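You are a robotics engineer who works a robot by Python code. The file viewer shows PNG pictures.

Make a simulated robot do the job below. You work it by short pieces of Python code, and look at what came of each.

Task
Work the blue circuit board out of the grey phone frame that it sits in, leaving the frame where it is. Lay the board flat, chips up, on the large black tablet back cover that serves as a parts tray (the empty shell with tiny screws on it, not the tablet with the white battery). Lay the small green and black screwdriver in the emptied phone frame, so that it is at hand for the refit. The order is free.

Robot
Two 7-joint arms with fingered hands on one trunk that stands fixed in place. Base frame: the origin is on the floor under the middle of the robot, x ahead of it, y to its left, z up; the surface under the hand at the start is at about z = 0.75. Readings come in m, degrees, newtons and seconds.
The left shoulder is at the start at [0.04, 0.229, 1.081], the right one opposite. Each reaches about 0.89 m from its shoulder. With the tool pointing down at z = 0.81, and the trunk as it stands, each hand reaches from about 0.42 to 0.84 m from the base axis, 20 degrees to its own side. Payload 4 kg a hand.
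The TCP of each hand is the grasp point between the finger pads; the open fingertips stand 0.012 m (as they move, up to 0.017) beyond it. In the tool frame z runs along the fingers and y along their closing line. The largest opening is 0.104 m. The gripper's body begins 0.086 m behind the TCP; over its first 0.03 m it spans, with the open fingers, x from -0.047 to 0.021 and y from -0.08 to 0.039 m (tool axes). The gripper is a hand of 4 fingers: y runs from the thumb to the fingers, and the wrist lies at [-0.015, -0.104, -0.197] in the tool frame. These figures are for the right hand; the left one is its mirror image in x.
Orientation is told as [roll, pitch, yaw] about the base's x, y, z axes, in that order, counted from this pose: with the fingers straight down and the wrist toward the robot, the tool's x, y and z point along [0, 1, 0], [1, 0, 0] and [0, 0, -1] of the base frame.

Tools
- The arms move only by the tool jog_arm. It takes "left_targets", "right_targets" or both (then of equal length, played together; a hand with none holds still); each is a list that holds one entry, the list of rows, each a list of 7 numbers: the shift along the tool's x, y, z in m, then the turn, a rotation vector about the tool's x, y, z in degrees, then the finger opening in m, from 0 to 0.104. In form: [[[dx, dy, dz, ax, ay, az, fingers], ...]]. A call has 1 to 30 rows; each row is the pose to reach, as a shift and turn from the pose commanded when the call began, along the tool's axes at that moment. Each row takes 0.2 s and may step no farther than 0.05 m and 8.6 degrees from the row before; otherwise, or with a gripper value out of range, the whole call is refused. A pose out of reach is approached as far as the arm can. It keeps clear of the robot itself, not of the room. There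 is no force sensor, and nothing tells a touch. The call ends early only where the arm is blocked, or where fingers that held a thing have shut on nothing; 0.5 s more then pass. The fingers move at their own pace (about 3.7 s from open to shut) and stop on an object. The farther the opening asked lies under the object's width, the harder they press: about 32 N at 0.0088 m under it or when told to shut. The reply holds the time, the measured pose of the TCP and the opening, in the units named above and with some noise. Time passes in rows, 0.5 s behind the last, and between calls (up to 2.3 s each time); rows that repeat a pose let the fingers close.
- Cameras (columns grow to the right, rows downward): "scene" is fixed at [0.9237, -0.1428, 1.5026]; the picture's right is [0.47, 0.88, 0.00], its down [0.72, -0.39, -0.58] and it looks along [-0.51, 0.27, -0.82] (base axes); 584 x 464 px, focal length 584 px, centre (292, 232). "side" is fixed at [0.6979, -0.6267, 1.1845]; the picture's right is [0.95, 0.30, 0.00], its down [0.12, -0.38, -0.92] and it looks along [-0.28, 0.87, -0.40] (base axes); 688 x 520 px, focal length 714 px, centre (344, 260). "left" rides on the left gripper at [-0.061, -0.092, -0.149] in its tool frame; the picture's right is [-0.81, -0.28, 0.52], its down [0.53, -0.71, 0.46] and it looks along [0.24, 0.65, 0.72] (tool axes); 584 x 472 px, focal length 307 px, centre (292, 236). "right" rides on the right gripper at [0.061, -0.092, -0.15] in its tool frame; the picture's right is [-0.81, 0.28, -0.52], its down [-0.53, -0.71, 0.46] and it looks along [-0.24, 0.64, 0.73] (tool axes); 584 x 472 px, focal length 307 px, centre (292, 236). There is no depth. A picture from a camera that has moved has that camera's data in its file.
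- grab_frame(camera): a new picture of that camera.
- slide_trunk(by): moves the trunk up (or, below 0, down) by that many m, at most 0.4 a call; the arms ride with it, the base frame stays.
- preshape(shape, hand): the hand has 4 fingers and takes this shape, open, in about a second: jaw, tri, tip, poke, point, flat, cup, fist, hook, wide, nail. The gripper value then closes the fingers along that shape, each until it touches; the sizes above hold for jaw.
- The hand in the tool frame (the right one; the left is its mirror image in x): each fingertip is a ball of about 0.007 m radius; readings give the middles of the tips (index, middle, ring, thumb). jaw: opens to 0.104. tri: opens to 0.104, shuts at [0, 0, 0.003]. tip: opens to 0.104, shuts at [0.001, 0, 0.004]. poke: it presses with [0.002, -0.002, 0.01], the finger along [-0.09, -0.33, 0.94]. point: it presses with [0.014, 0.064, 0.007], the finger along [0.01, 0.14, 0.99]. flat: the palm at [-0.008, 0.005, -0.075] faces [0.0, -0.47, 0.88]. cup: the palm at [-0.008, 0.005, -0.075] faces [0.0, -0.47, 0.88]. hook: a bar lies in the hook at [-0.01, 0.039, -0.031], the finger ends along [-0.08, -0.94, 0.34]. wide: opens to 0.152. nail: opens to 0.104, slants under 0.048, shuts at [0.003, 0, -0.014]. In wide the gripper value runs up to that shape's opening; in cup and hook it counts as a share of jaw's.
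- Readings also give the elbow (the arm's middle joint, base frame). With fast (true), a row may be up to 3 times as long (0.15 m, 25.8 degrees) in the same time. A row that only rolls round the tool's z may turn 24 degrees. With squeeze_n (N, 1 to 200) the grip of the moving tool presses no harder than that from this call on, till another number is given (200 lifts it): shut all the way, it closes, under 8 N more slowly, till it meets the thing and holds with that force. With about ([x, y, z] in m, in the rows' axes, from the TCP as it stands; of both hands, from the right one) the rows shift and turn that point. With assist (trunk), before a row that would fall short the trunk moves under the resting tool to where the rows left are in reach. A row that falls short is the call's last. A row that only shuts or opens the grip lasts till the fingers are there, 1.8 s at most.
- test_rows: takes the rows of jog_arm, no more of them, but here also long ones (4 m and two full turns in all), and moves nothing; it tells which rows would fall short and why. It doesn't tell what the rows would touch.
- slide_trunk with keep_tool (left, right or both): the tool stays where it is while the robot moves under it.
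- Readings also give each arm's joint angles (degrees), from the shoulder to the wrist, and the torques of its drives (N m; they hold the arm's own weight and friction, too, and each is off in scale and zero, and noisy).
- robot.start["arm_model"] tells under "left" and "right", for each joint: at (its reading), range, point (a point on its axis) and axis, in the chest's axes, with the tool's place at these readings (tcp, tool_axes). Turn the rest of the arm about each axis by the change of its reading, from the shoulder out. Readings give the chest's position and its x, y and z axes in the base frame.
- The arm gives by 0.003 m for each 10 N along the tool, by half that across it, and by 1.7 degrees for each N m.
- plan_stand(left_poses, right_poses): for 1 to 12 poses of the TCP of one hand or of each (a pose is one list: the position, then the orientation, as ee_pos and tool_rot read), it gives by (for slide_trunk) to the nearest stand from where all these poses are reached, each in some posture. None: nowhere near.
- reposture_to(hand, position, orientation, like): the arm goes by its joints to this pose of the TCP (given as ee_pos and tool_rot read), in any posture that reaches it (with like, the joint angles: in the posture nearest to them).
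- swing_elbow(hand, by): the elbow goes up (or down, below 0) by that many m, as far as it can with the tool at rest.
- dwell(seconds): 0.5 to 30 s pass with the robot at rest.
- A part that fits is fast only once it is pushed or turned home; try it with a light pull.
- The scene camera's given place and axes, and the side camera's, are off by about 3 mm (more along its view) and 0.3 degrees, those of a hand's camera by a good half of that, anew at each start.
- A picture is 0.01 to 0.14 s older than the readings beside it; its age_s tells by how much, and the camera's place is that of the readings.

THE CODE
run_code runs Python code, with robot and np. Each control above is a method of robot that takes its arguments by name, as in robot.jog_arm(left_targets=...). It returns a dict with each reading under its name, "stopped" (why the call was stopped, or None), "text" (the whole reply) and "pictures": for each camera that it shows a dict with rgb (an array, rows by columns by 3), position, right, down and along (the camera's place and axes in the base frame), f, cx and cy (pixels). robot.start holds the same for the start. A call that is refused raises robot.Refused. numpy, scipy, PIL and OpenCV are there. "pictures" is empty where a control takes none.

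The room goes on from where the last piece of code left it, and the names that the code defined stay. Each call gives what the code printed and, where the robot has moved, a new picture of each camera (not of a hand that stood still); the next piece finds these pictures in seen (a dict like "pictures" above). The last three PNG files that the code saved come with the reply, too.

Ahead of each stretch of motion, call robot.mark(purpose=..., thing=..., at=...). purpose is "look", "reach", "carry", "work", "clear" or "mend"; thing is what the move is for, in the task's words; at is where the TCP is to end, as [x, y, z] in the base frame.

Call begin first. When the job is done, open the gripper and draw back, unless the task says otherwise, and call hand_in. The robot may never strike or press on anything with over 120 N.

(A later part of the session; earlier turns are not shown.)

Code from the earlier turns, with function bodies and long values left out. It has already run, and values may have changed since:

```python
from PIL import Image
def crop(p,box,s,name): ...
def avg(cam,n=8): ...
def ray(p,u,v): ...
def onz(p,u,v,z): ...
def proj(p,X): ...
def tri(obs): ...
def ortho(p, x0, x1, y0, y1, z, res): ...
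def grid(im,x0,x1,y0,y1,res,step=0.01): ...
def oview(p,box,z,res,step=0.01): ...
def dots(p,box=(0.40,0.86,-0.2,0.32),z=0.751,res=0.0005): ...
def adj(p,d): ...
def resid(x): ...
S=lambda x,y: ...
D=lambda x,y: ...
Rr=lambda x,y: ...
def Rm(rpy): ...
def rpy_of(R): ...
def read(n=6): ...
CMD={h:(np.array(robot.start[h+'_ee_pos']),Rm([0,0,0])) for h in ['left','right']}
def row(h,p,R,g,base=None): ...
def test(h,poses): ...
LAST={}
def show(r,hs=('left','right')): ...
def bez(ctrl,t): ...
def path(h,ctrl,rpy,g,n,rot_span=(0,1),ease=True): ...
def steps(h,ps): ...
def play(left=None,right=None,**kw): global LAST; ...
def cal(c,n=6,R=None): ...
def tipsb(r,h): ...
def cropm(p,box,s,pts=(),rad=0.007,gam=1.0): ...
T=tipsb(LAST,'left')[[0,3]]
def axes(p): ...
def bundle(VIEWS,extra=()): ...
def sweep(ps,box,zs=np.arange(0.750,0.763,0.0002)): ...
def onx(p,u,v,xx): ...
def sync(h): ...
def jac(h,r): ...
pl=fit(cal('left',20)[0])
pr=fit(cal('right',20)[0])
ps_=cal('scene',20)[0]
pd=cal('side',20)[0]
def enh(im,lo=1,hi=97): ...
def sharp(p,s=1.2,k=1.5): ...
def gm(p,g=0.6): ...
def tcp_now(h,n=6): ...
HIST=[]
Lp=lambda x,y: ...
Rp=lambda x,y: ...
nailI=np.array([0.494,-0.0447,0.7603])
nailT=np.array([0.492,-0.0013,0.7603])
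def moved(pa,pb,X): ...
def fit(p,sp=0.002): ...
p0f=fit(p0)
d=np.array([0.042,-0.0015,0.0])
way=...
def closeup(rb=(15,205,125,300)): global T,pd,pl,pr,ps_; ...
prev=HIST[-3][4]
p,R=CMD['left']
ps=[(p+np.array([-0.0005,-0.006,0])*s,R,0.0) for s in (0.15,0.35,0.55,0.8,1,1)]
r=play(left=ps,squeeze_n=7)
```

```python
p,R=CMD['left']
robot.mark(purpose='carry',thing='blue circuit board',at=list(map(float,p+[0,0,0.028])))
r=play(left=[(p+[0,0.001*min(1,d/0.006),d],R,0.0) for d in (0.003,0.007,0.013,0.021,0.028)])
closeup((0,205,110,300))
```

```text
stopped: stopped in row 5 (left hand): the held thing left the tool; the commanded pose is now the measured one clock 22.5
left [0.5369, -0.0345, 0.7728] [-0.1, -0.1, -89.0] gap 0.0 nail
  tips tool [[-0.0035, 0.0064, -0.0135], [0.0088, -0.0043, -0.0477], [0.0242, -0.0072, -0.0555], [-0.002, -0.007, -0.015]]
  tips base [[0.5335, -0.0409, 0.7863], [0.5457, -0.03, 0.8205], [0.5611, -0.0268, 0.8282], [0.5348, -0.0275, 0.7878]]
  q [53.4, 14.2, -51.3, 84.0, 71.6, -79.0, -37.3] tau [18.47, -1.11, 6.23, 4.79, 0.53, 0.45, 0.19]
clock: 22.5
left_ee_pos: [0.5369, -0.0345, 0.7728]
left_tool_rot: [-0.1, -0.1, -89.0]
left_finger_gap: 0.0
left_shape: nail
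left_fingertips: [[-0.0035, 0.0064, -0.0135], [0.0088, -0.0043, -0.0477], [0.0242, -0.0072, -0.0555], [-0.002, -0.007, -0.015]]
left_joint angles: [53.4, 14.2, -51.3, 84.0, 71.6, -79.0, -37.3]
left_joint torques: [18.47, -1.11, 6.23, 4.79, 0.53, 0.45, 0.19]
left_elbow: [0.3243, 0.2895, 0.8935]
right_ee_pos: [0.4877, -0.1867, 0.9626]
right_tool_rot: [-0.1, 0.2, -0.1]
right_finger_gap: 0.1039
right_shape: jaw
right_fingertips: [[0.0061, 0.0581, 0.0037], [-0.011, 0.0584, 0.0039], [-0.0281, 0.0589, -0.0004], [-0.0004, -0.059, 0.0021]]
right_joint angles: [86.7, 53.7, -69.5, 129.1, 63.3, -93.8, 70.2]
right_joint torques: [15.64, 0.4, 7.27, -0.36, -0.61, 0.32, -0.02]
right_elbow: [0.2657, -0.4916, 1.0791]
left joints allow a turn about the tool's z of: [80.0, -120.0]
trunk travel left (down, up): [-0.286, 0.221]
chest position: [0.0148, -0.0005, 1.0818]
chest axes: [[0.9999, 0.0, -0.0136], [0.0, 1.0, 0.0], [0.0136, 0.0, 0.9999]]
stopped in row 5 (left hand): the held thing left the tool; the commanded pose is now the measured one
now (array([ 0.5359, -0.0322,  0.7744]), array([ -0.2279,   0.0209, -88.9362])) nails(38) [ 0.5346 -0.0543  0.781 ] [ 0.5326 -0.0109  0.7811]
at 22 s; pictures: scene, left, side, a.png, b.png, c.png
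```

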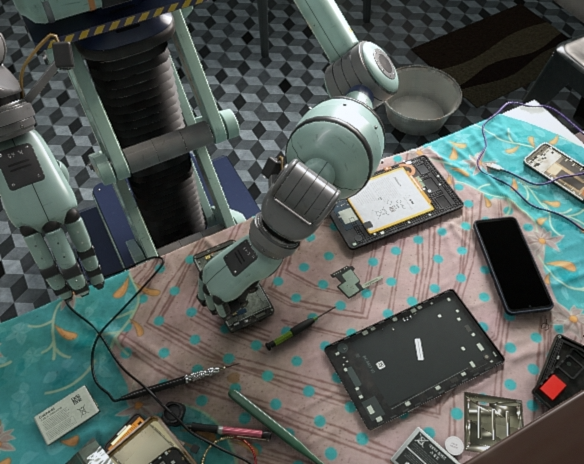

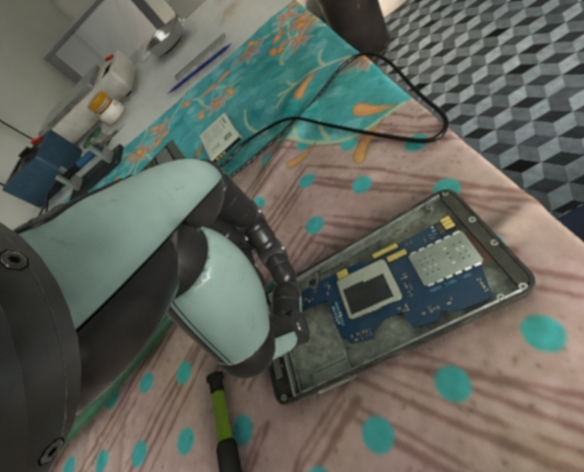

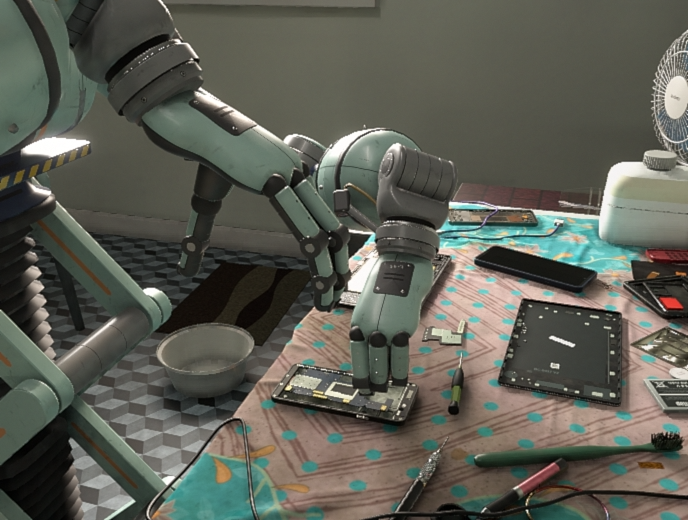

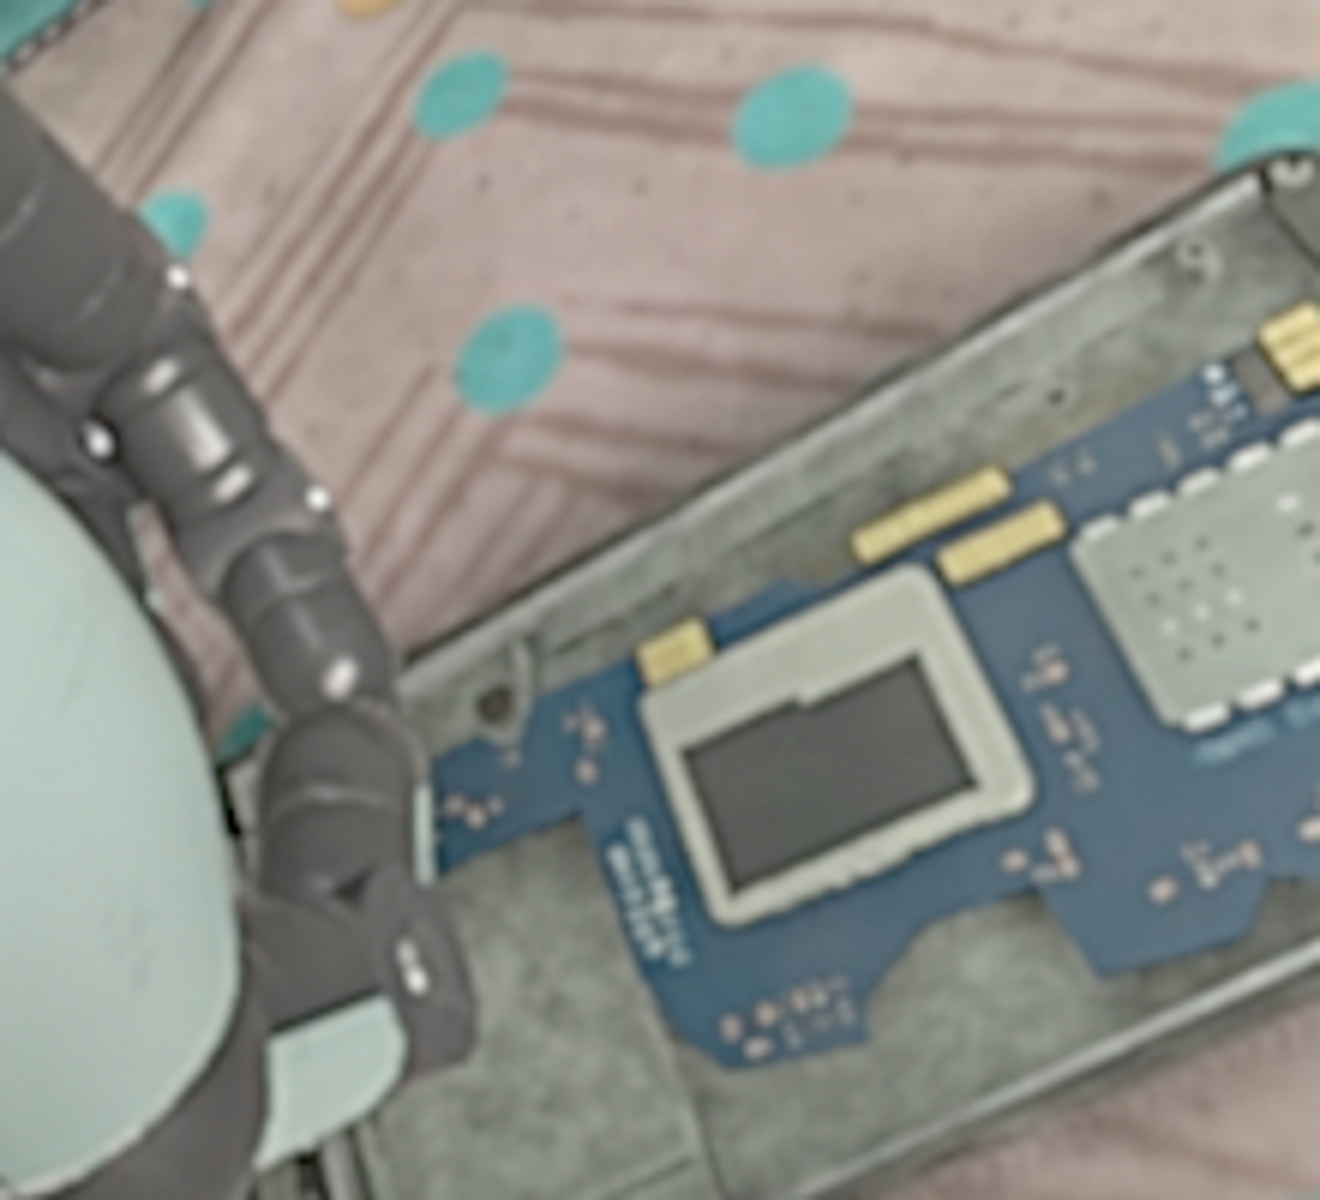

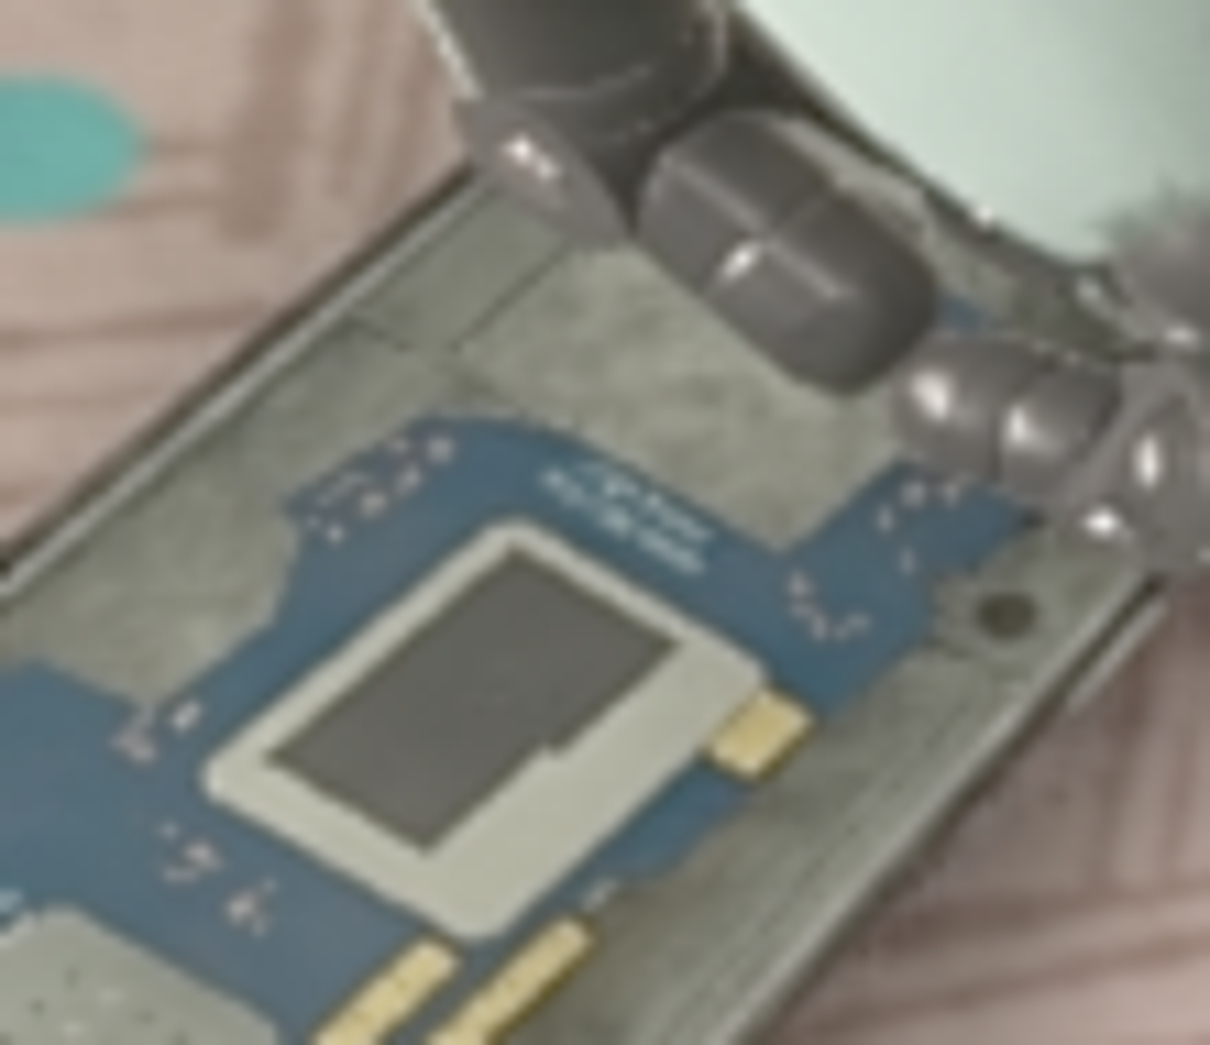

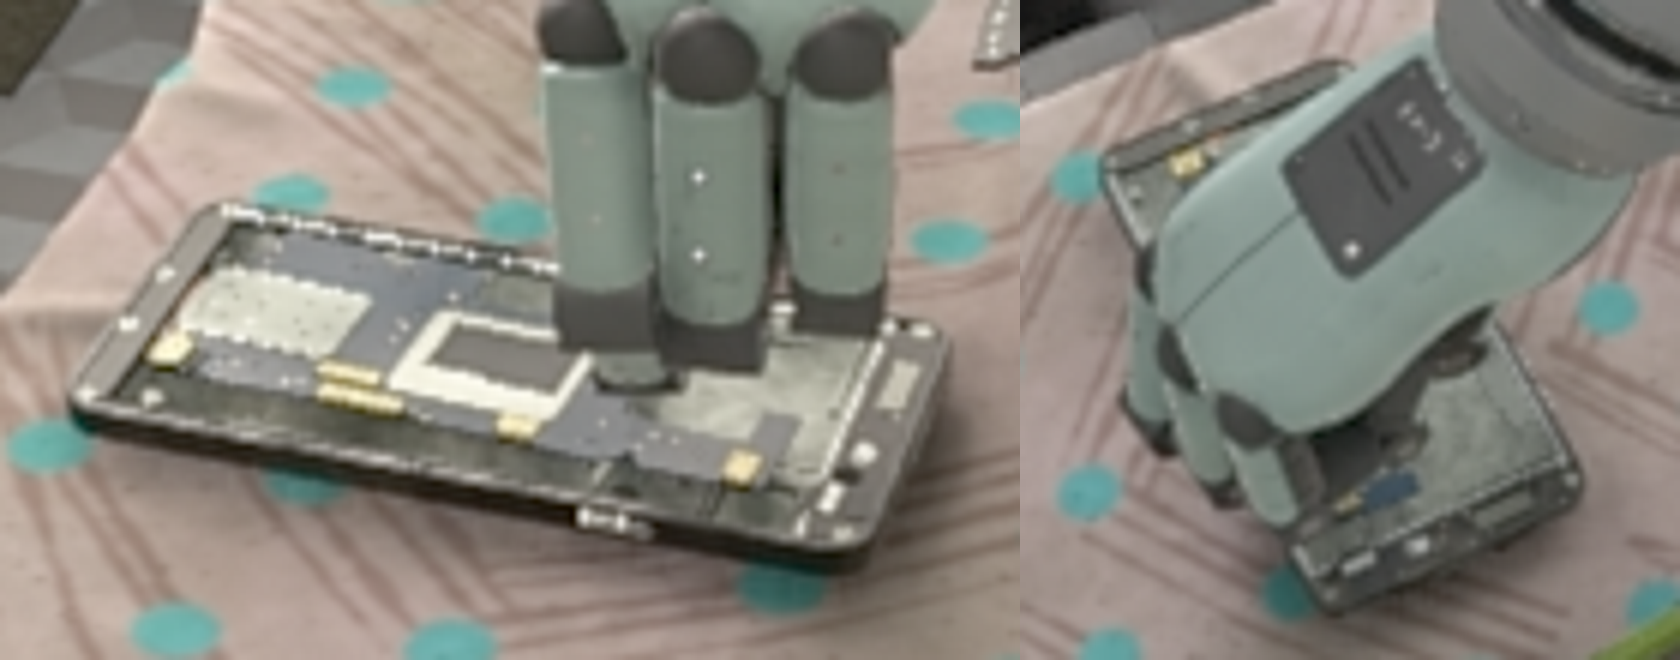

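```python
def pr2(k,lp,rp,r0):
    return tri([(HIST[k][0],230+lp[0]/6,165+lp[1]/6),(HIST[k][1],r0+rp[0]/11,205+rp[1]/11)])
print('free');
for n,l,r_ in [('chipA',(785,453),(283,848)),('chipB',(855,575),(112,757)),('chipC',(600,718),(350,540)),('chipD',(545,580),(527,630)),('goldD',(537,480),(603,714)),('armcorner',(445,660),(618,532)),('smd',(447,612),(635,570))]: print(n,*pr2(-4,l,r_,15))
print('hold')
for n,l,r_ in [('chipA',(822,552),(245,815)),('chipB',(897,695),(75,735)),('chipC',(635,845),(318,520)),('chipD',(570,687),(490,607)),('goldD',(560,575),(576,690)),('armcorner',(470,765),(590,517)),('smd',(472,717),(606,553)),('index',(295,620),(835,520)),('thumb',(350,830),(640,385))]: print(n,*pr2(-2,l,r_,15))
print('now')
for n,l,r_ in [('chipA',(920,655),(428,855)),('chipB',(980,785),(265,760)),('chipC',(730,897),(515,547)),('chipD',(680,750),(682,645)),('goldD',(674,652),(758,733)),('armcorner',(582,812),(783,552)),('smd',(586,770),(797,583)),('index',(320,665),(955,400)),('thumb',(345,785),(845,305))]: print(n,*pr2(-1,l,r_,0))
box=(0.425,0.58,-0.06,0.025)
ims=[oview(gm(q),box,0.7573,0.0002) for q in [ps_,pd,pr,sharp(pl)]]
Image.fromarray(np.vstack([np.hstack(ims[:2]),np.hstack(ims[2:])])).save('a.png')
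Image.fromarray(cropm(sharp(pl),(390,180,545,345),8,(),gam=0.55)).save('b.png')
Image.fromarray(np.vstack([cropm(HIST[k][2],(268,360,422,428),8,(),gam=0.5) for k in(-4,-2,-1)])).save('c.png')
```

```text
free
chipA [ 0.4863 -0.0262  0.7589] [0.1, 0.1]
chipB [ 0.4863 -0.0116  0.7597] [0.1, 0.1]
chipC [ 0.5114 -0.0119  0.7592] [0.1, 0.1]
chipD [ 0.5115 -0.0278  0.7588] [0.2, 0.2]
goldD [ 0.5081 -0.0376  0.7595] [0.0, 0.0]
armcorner [ 0.524  -0.0269  0.757 ] [0.1, 0.1]
smd [ 0.5215 -0.0306  0.7583] [0.2, 0.2]
hold
chipA [ 0.4863 -0.0228  0.7619] [0.1, 0.1]
chipB [ 0.4864 -0.0086  0.7611] [0.1, 0.1]
chipC [ 0.5115 -0.0088  0.7596] [0.1, 0.1]
chipD [ 0.5114 -0.0245  0.7605] [0.1, 0.1]
goldD [ 0.5082 -0.0348  0.7612] [0.2, 0.2]
armcorner [ 0.5237 -0.0243  0.7578] [0.2, 0.2]
smd [ 0.5213 -0.0278  0.7589] [0.1, 0.1]
index [ 0.5318 -0.0421  0.7663] [0.5, 0.5]
thumb [ 0.5344 -0.021   0.7639] [0.4, 0.4]
now
chipA [ 0.4852 -0.0253  0.7585] [0.1, 0.1]
chipB [ 0.4861 -0.011   0.7592] [0.0, 0.0]
chipC [ 0.5112 -0.0125  0.7594] [0.1, 0.1]
chipD [ 0.5101 -0.0283  0.7595] [0.1, 0.1]
goldD [ 0.5064 -0.0382  0.7596] [0.0, 0.0]
armcorner [ 0.5223 -0.0284  0.7578] [0.1, 0.1]
smd [ 0.5199 -0.0316  0.7592] [0.1, 0.1]
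index [ 0.5308 -0.0382  0.7891] [0.6, 0.6]
thumb [ 0.533  -0.026   0.7885] [0.2, 0.2]
at 22 s; pictures: a.png, b.png, c.png
```

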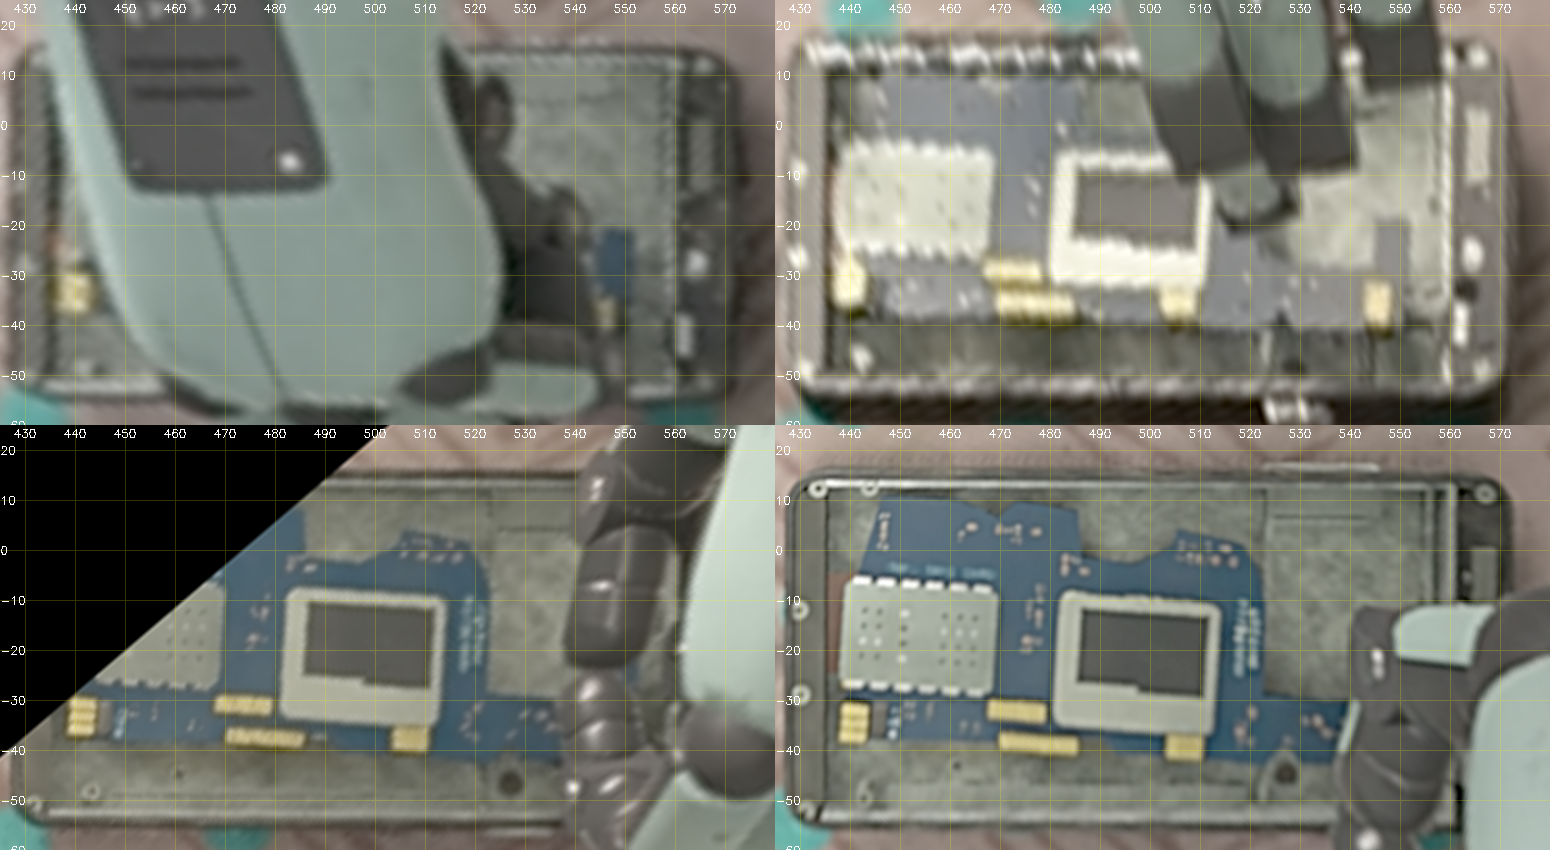

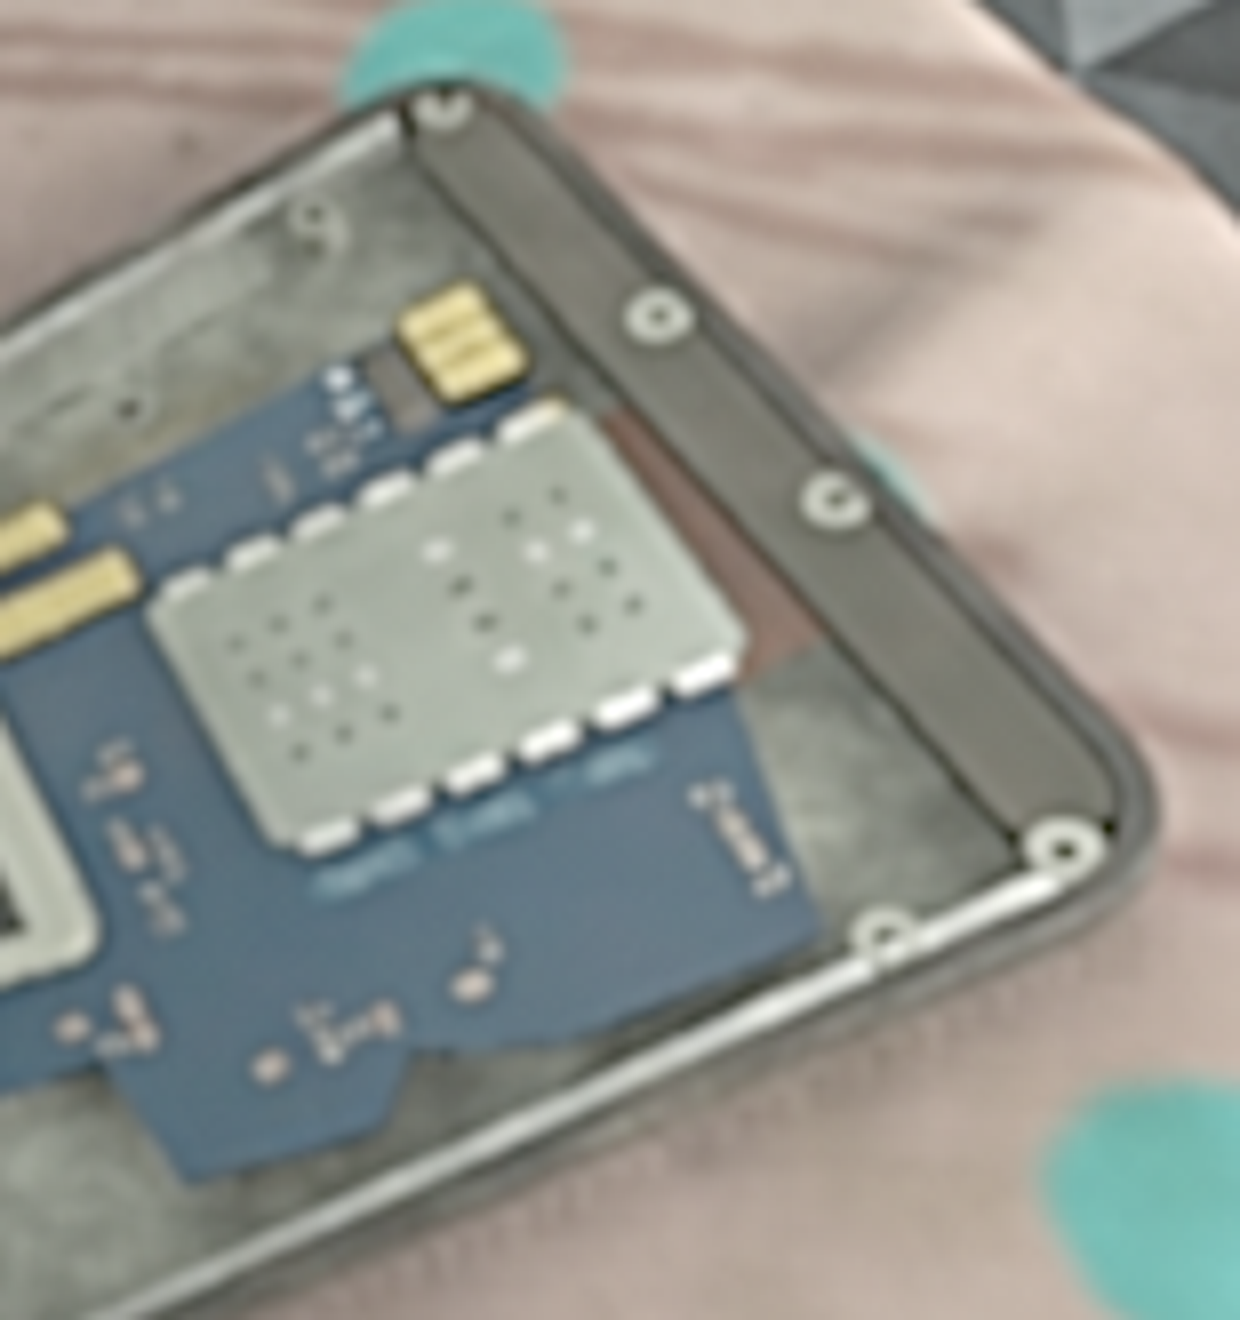

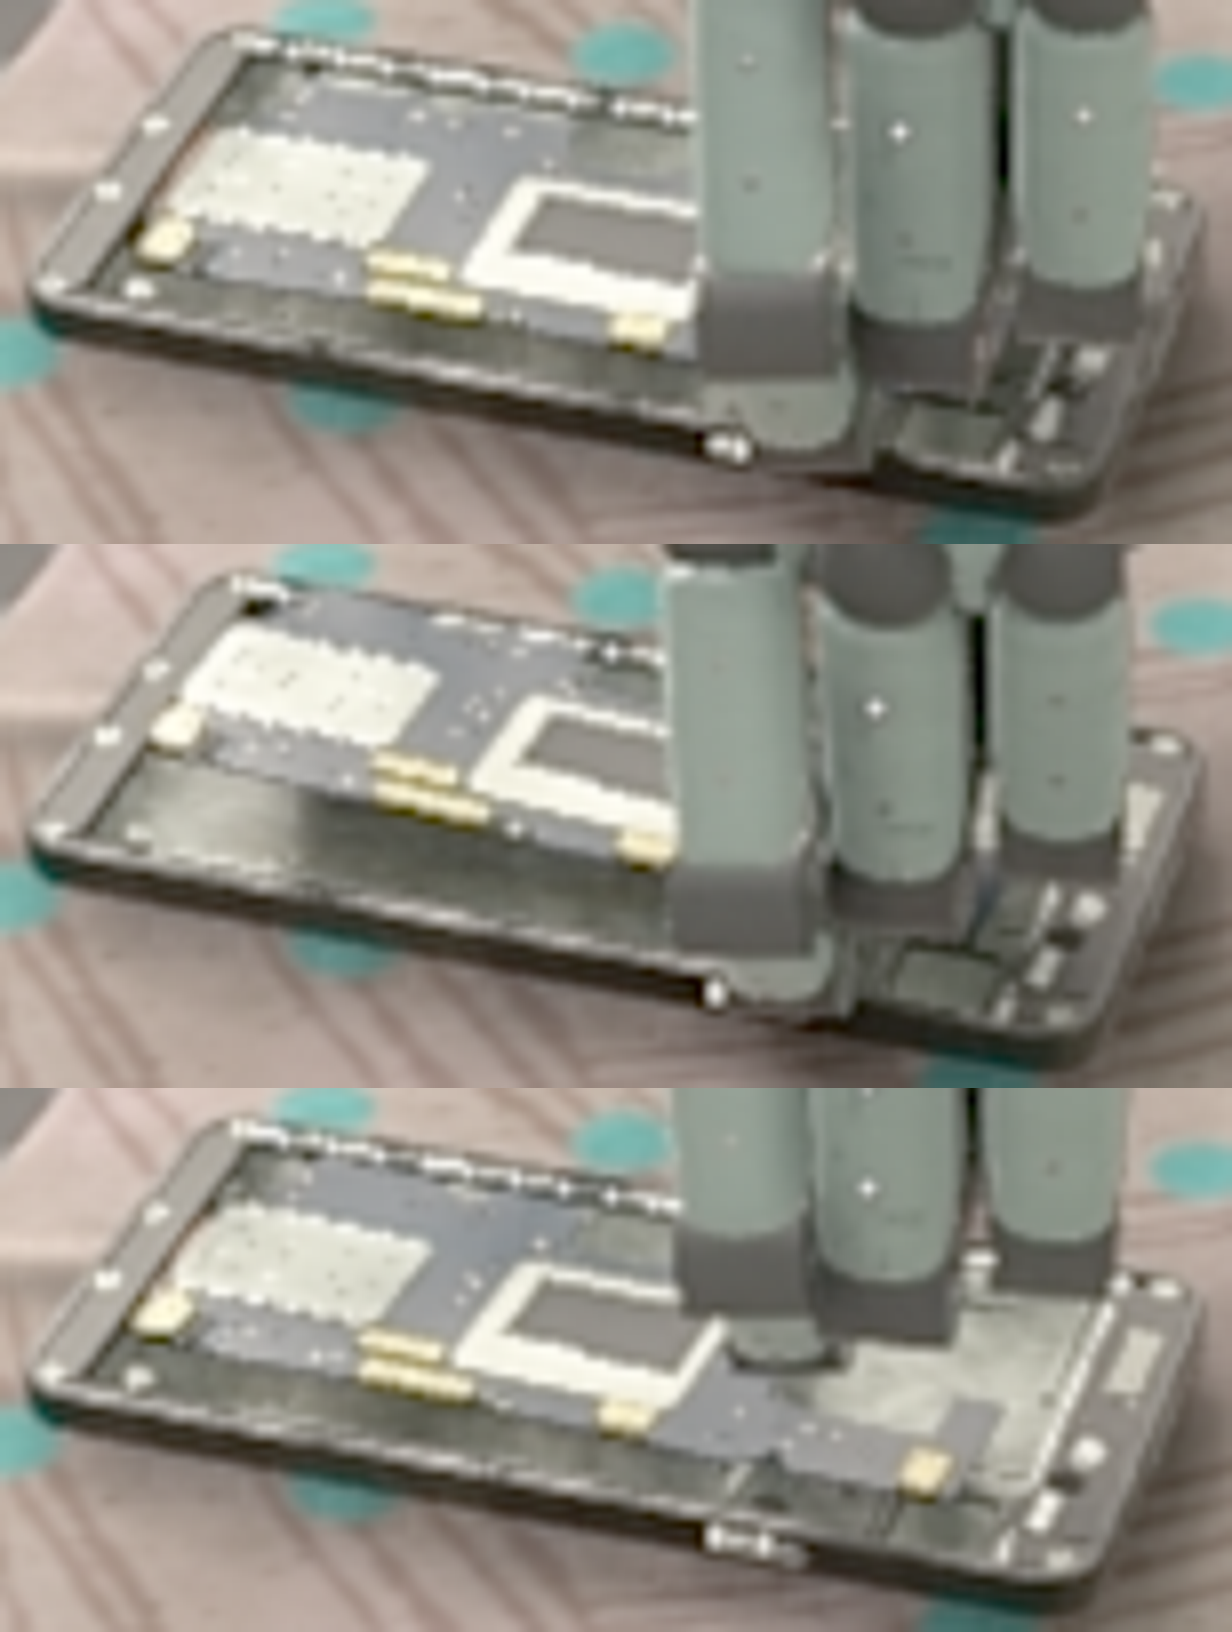

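```python
Image.fromarray(np.hstack([enh(cropm(sharp(HIST[k][0],1.4,2),(260,245,305,310),12,(),gam=0.5),1,92) for k in(-4,-3,-2)])).save('a.png')
Image.fromarray(np.vstack([enh(cropm(HIST[k][1],(30,212,115,265),12,(),gam=0.5),1,80) for k in(-4,-2)])).save('b.png')
a=enh(cropm(pd,(345,380,385,405),20,(),gam=0.5)); b=enh(cropm(cal('right',20)[0],(228,400,268,425),20,(),gam=0.5),1,60)
Image.fromarray(np.hstack([a,b])).save('c.png')
```

```text
at 22 s; pictures: a.png, b.png, c.png
```

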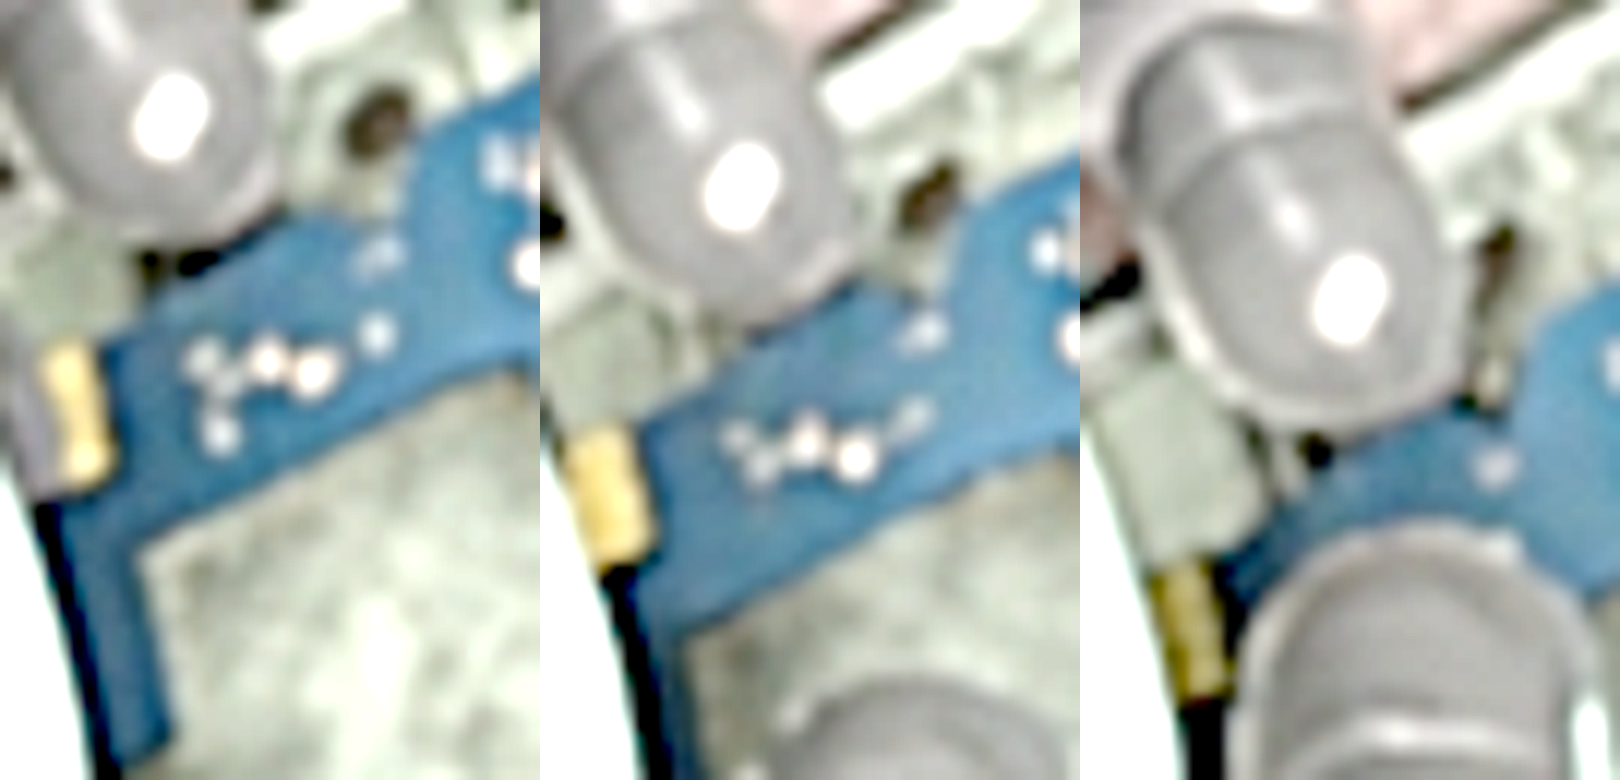

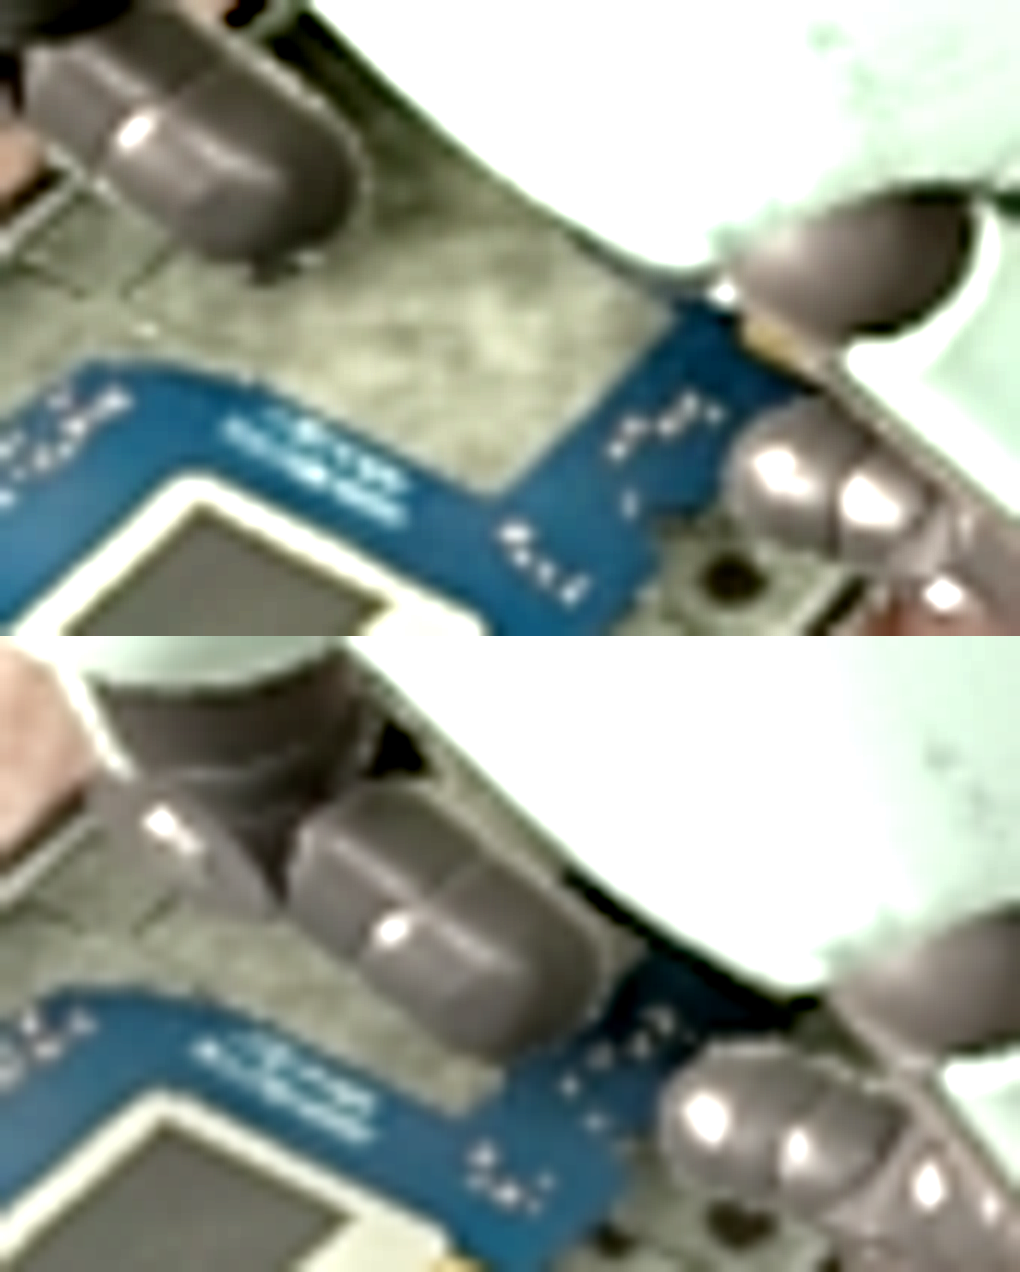

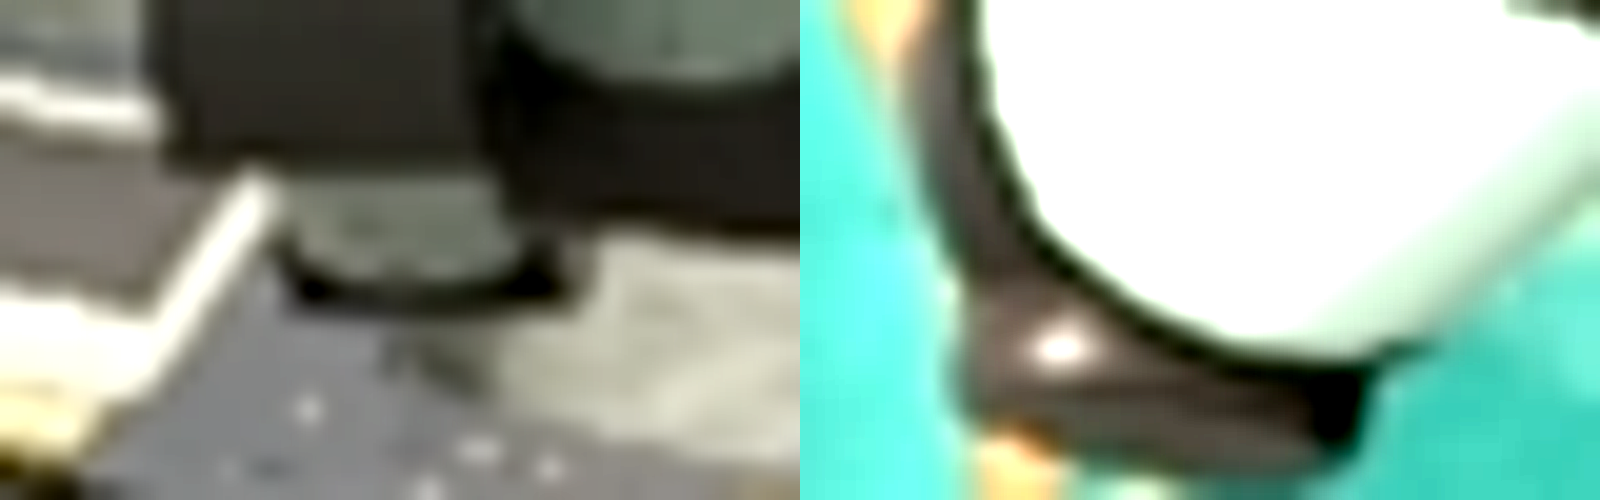

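```python
CMD['left']=(tcp_now('left')[0],Rm([0,0,-89])); p,R=CMD['left']; free=LAST
robot.mark(purpose='mend',thing='blue circuit board',at=list(map(float,p+[0,0,-0.027])))
r=play(left=[(p+[0,0,-d],R,0.0205) for d in (0.002,0.006,0.011,0.016,0.020,0.023,0.025,0.027)],squeeze_n=5)
print(np.array(r['left_joint torques'])-free['left_joint torques'])
closeup()
```

```text
stopped: None clock 24.6
left [0.5352, -0.0346, 0.7491] [-0.1, -0.4, -89.0] gap 0.0214 nail
  tips tool [[-0.003, 0.0166, -0.0154], [0.0085, -0.0035, -0.047], [0.0242, -0.0072, -0.0555], [-0.0024, -0.017, -0.0154]]
  tips base [[0.5325, -0.0511, 0.7646], [0.5437, -0.0306, 0.7961], [0.5594, -0.0266, 0.8045], [0.5325, -0.0175, 0.7644]]
  q [51.5, 14.0, -51.8, 82.3, 70.9, -76.8, -39.7] tau [15.66, 0.89, 4.73, 3.64, -0.32, -0.03, 0.13]
[-2.81  2.   -1.5  -1.15 -0.85 -0.48 -0.06]
now (array([ 0.5359, -0.0338,  0.752 ]), array([ -0.1541,  -0.4554, -88.941 ])) nails(38) [ 0.5345 -0.055   0.7579] [ 0.5325 -0.0116  0.7577]
at 25 s; pictures: scene, left, side, a.png, b.png, c.png
```

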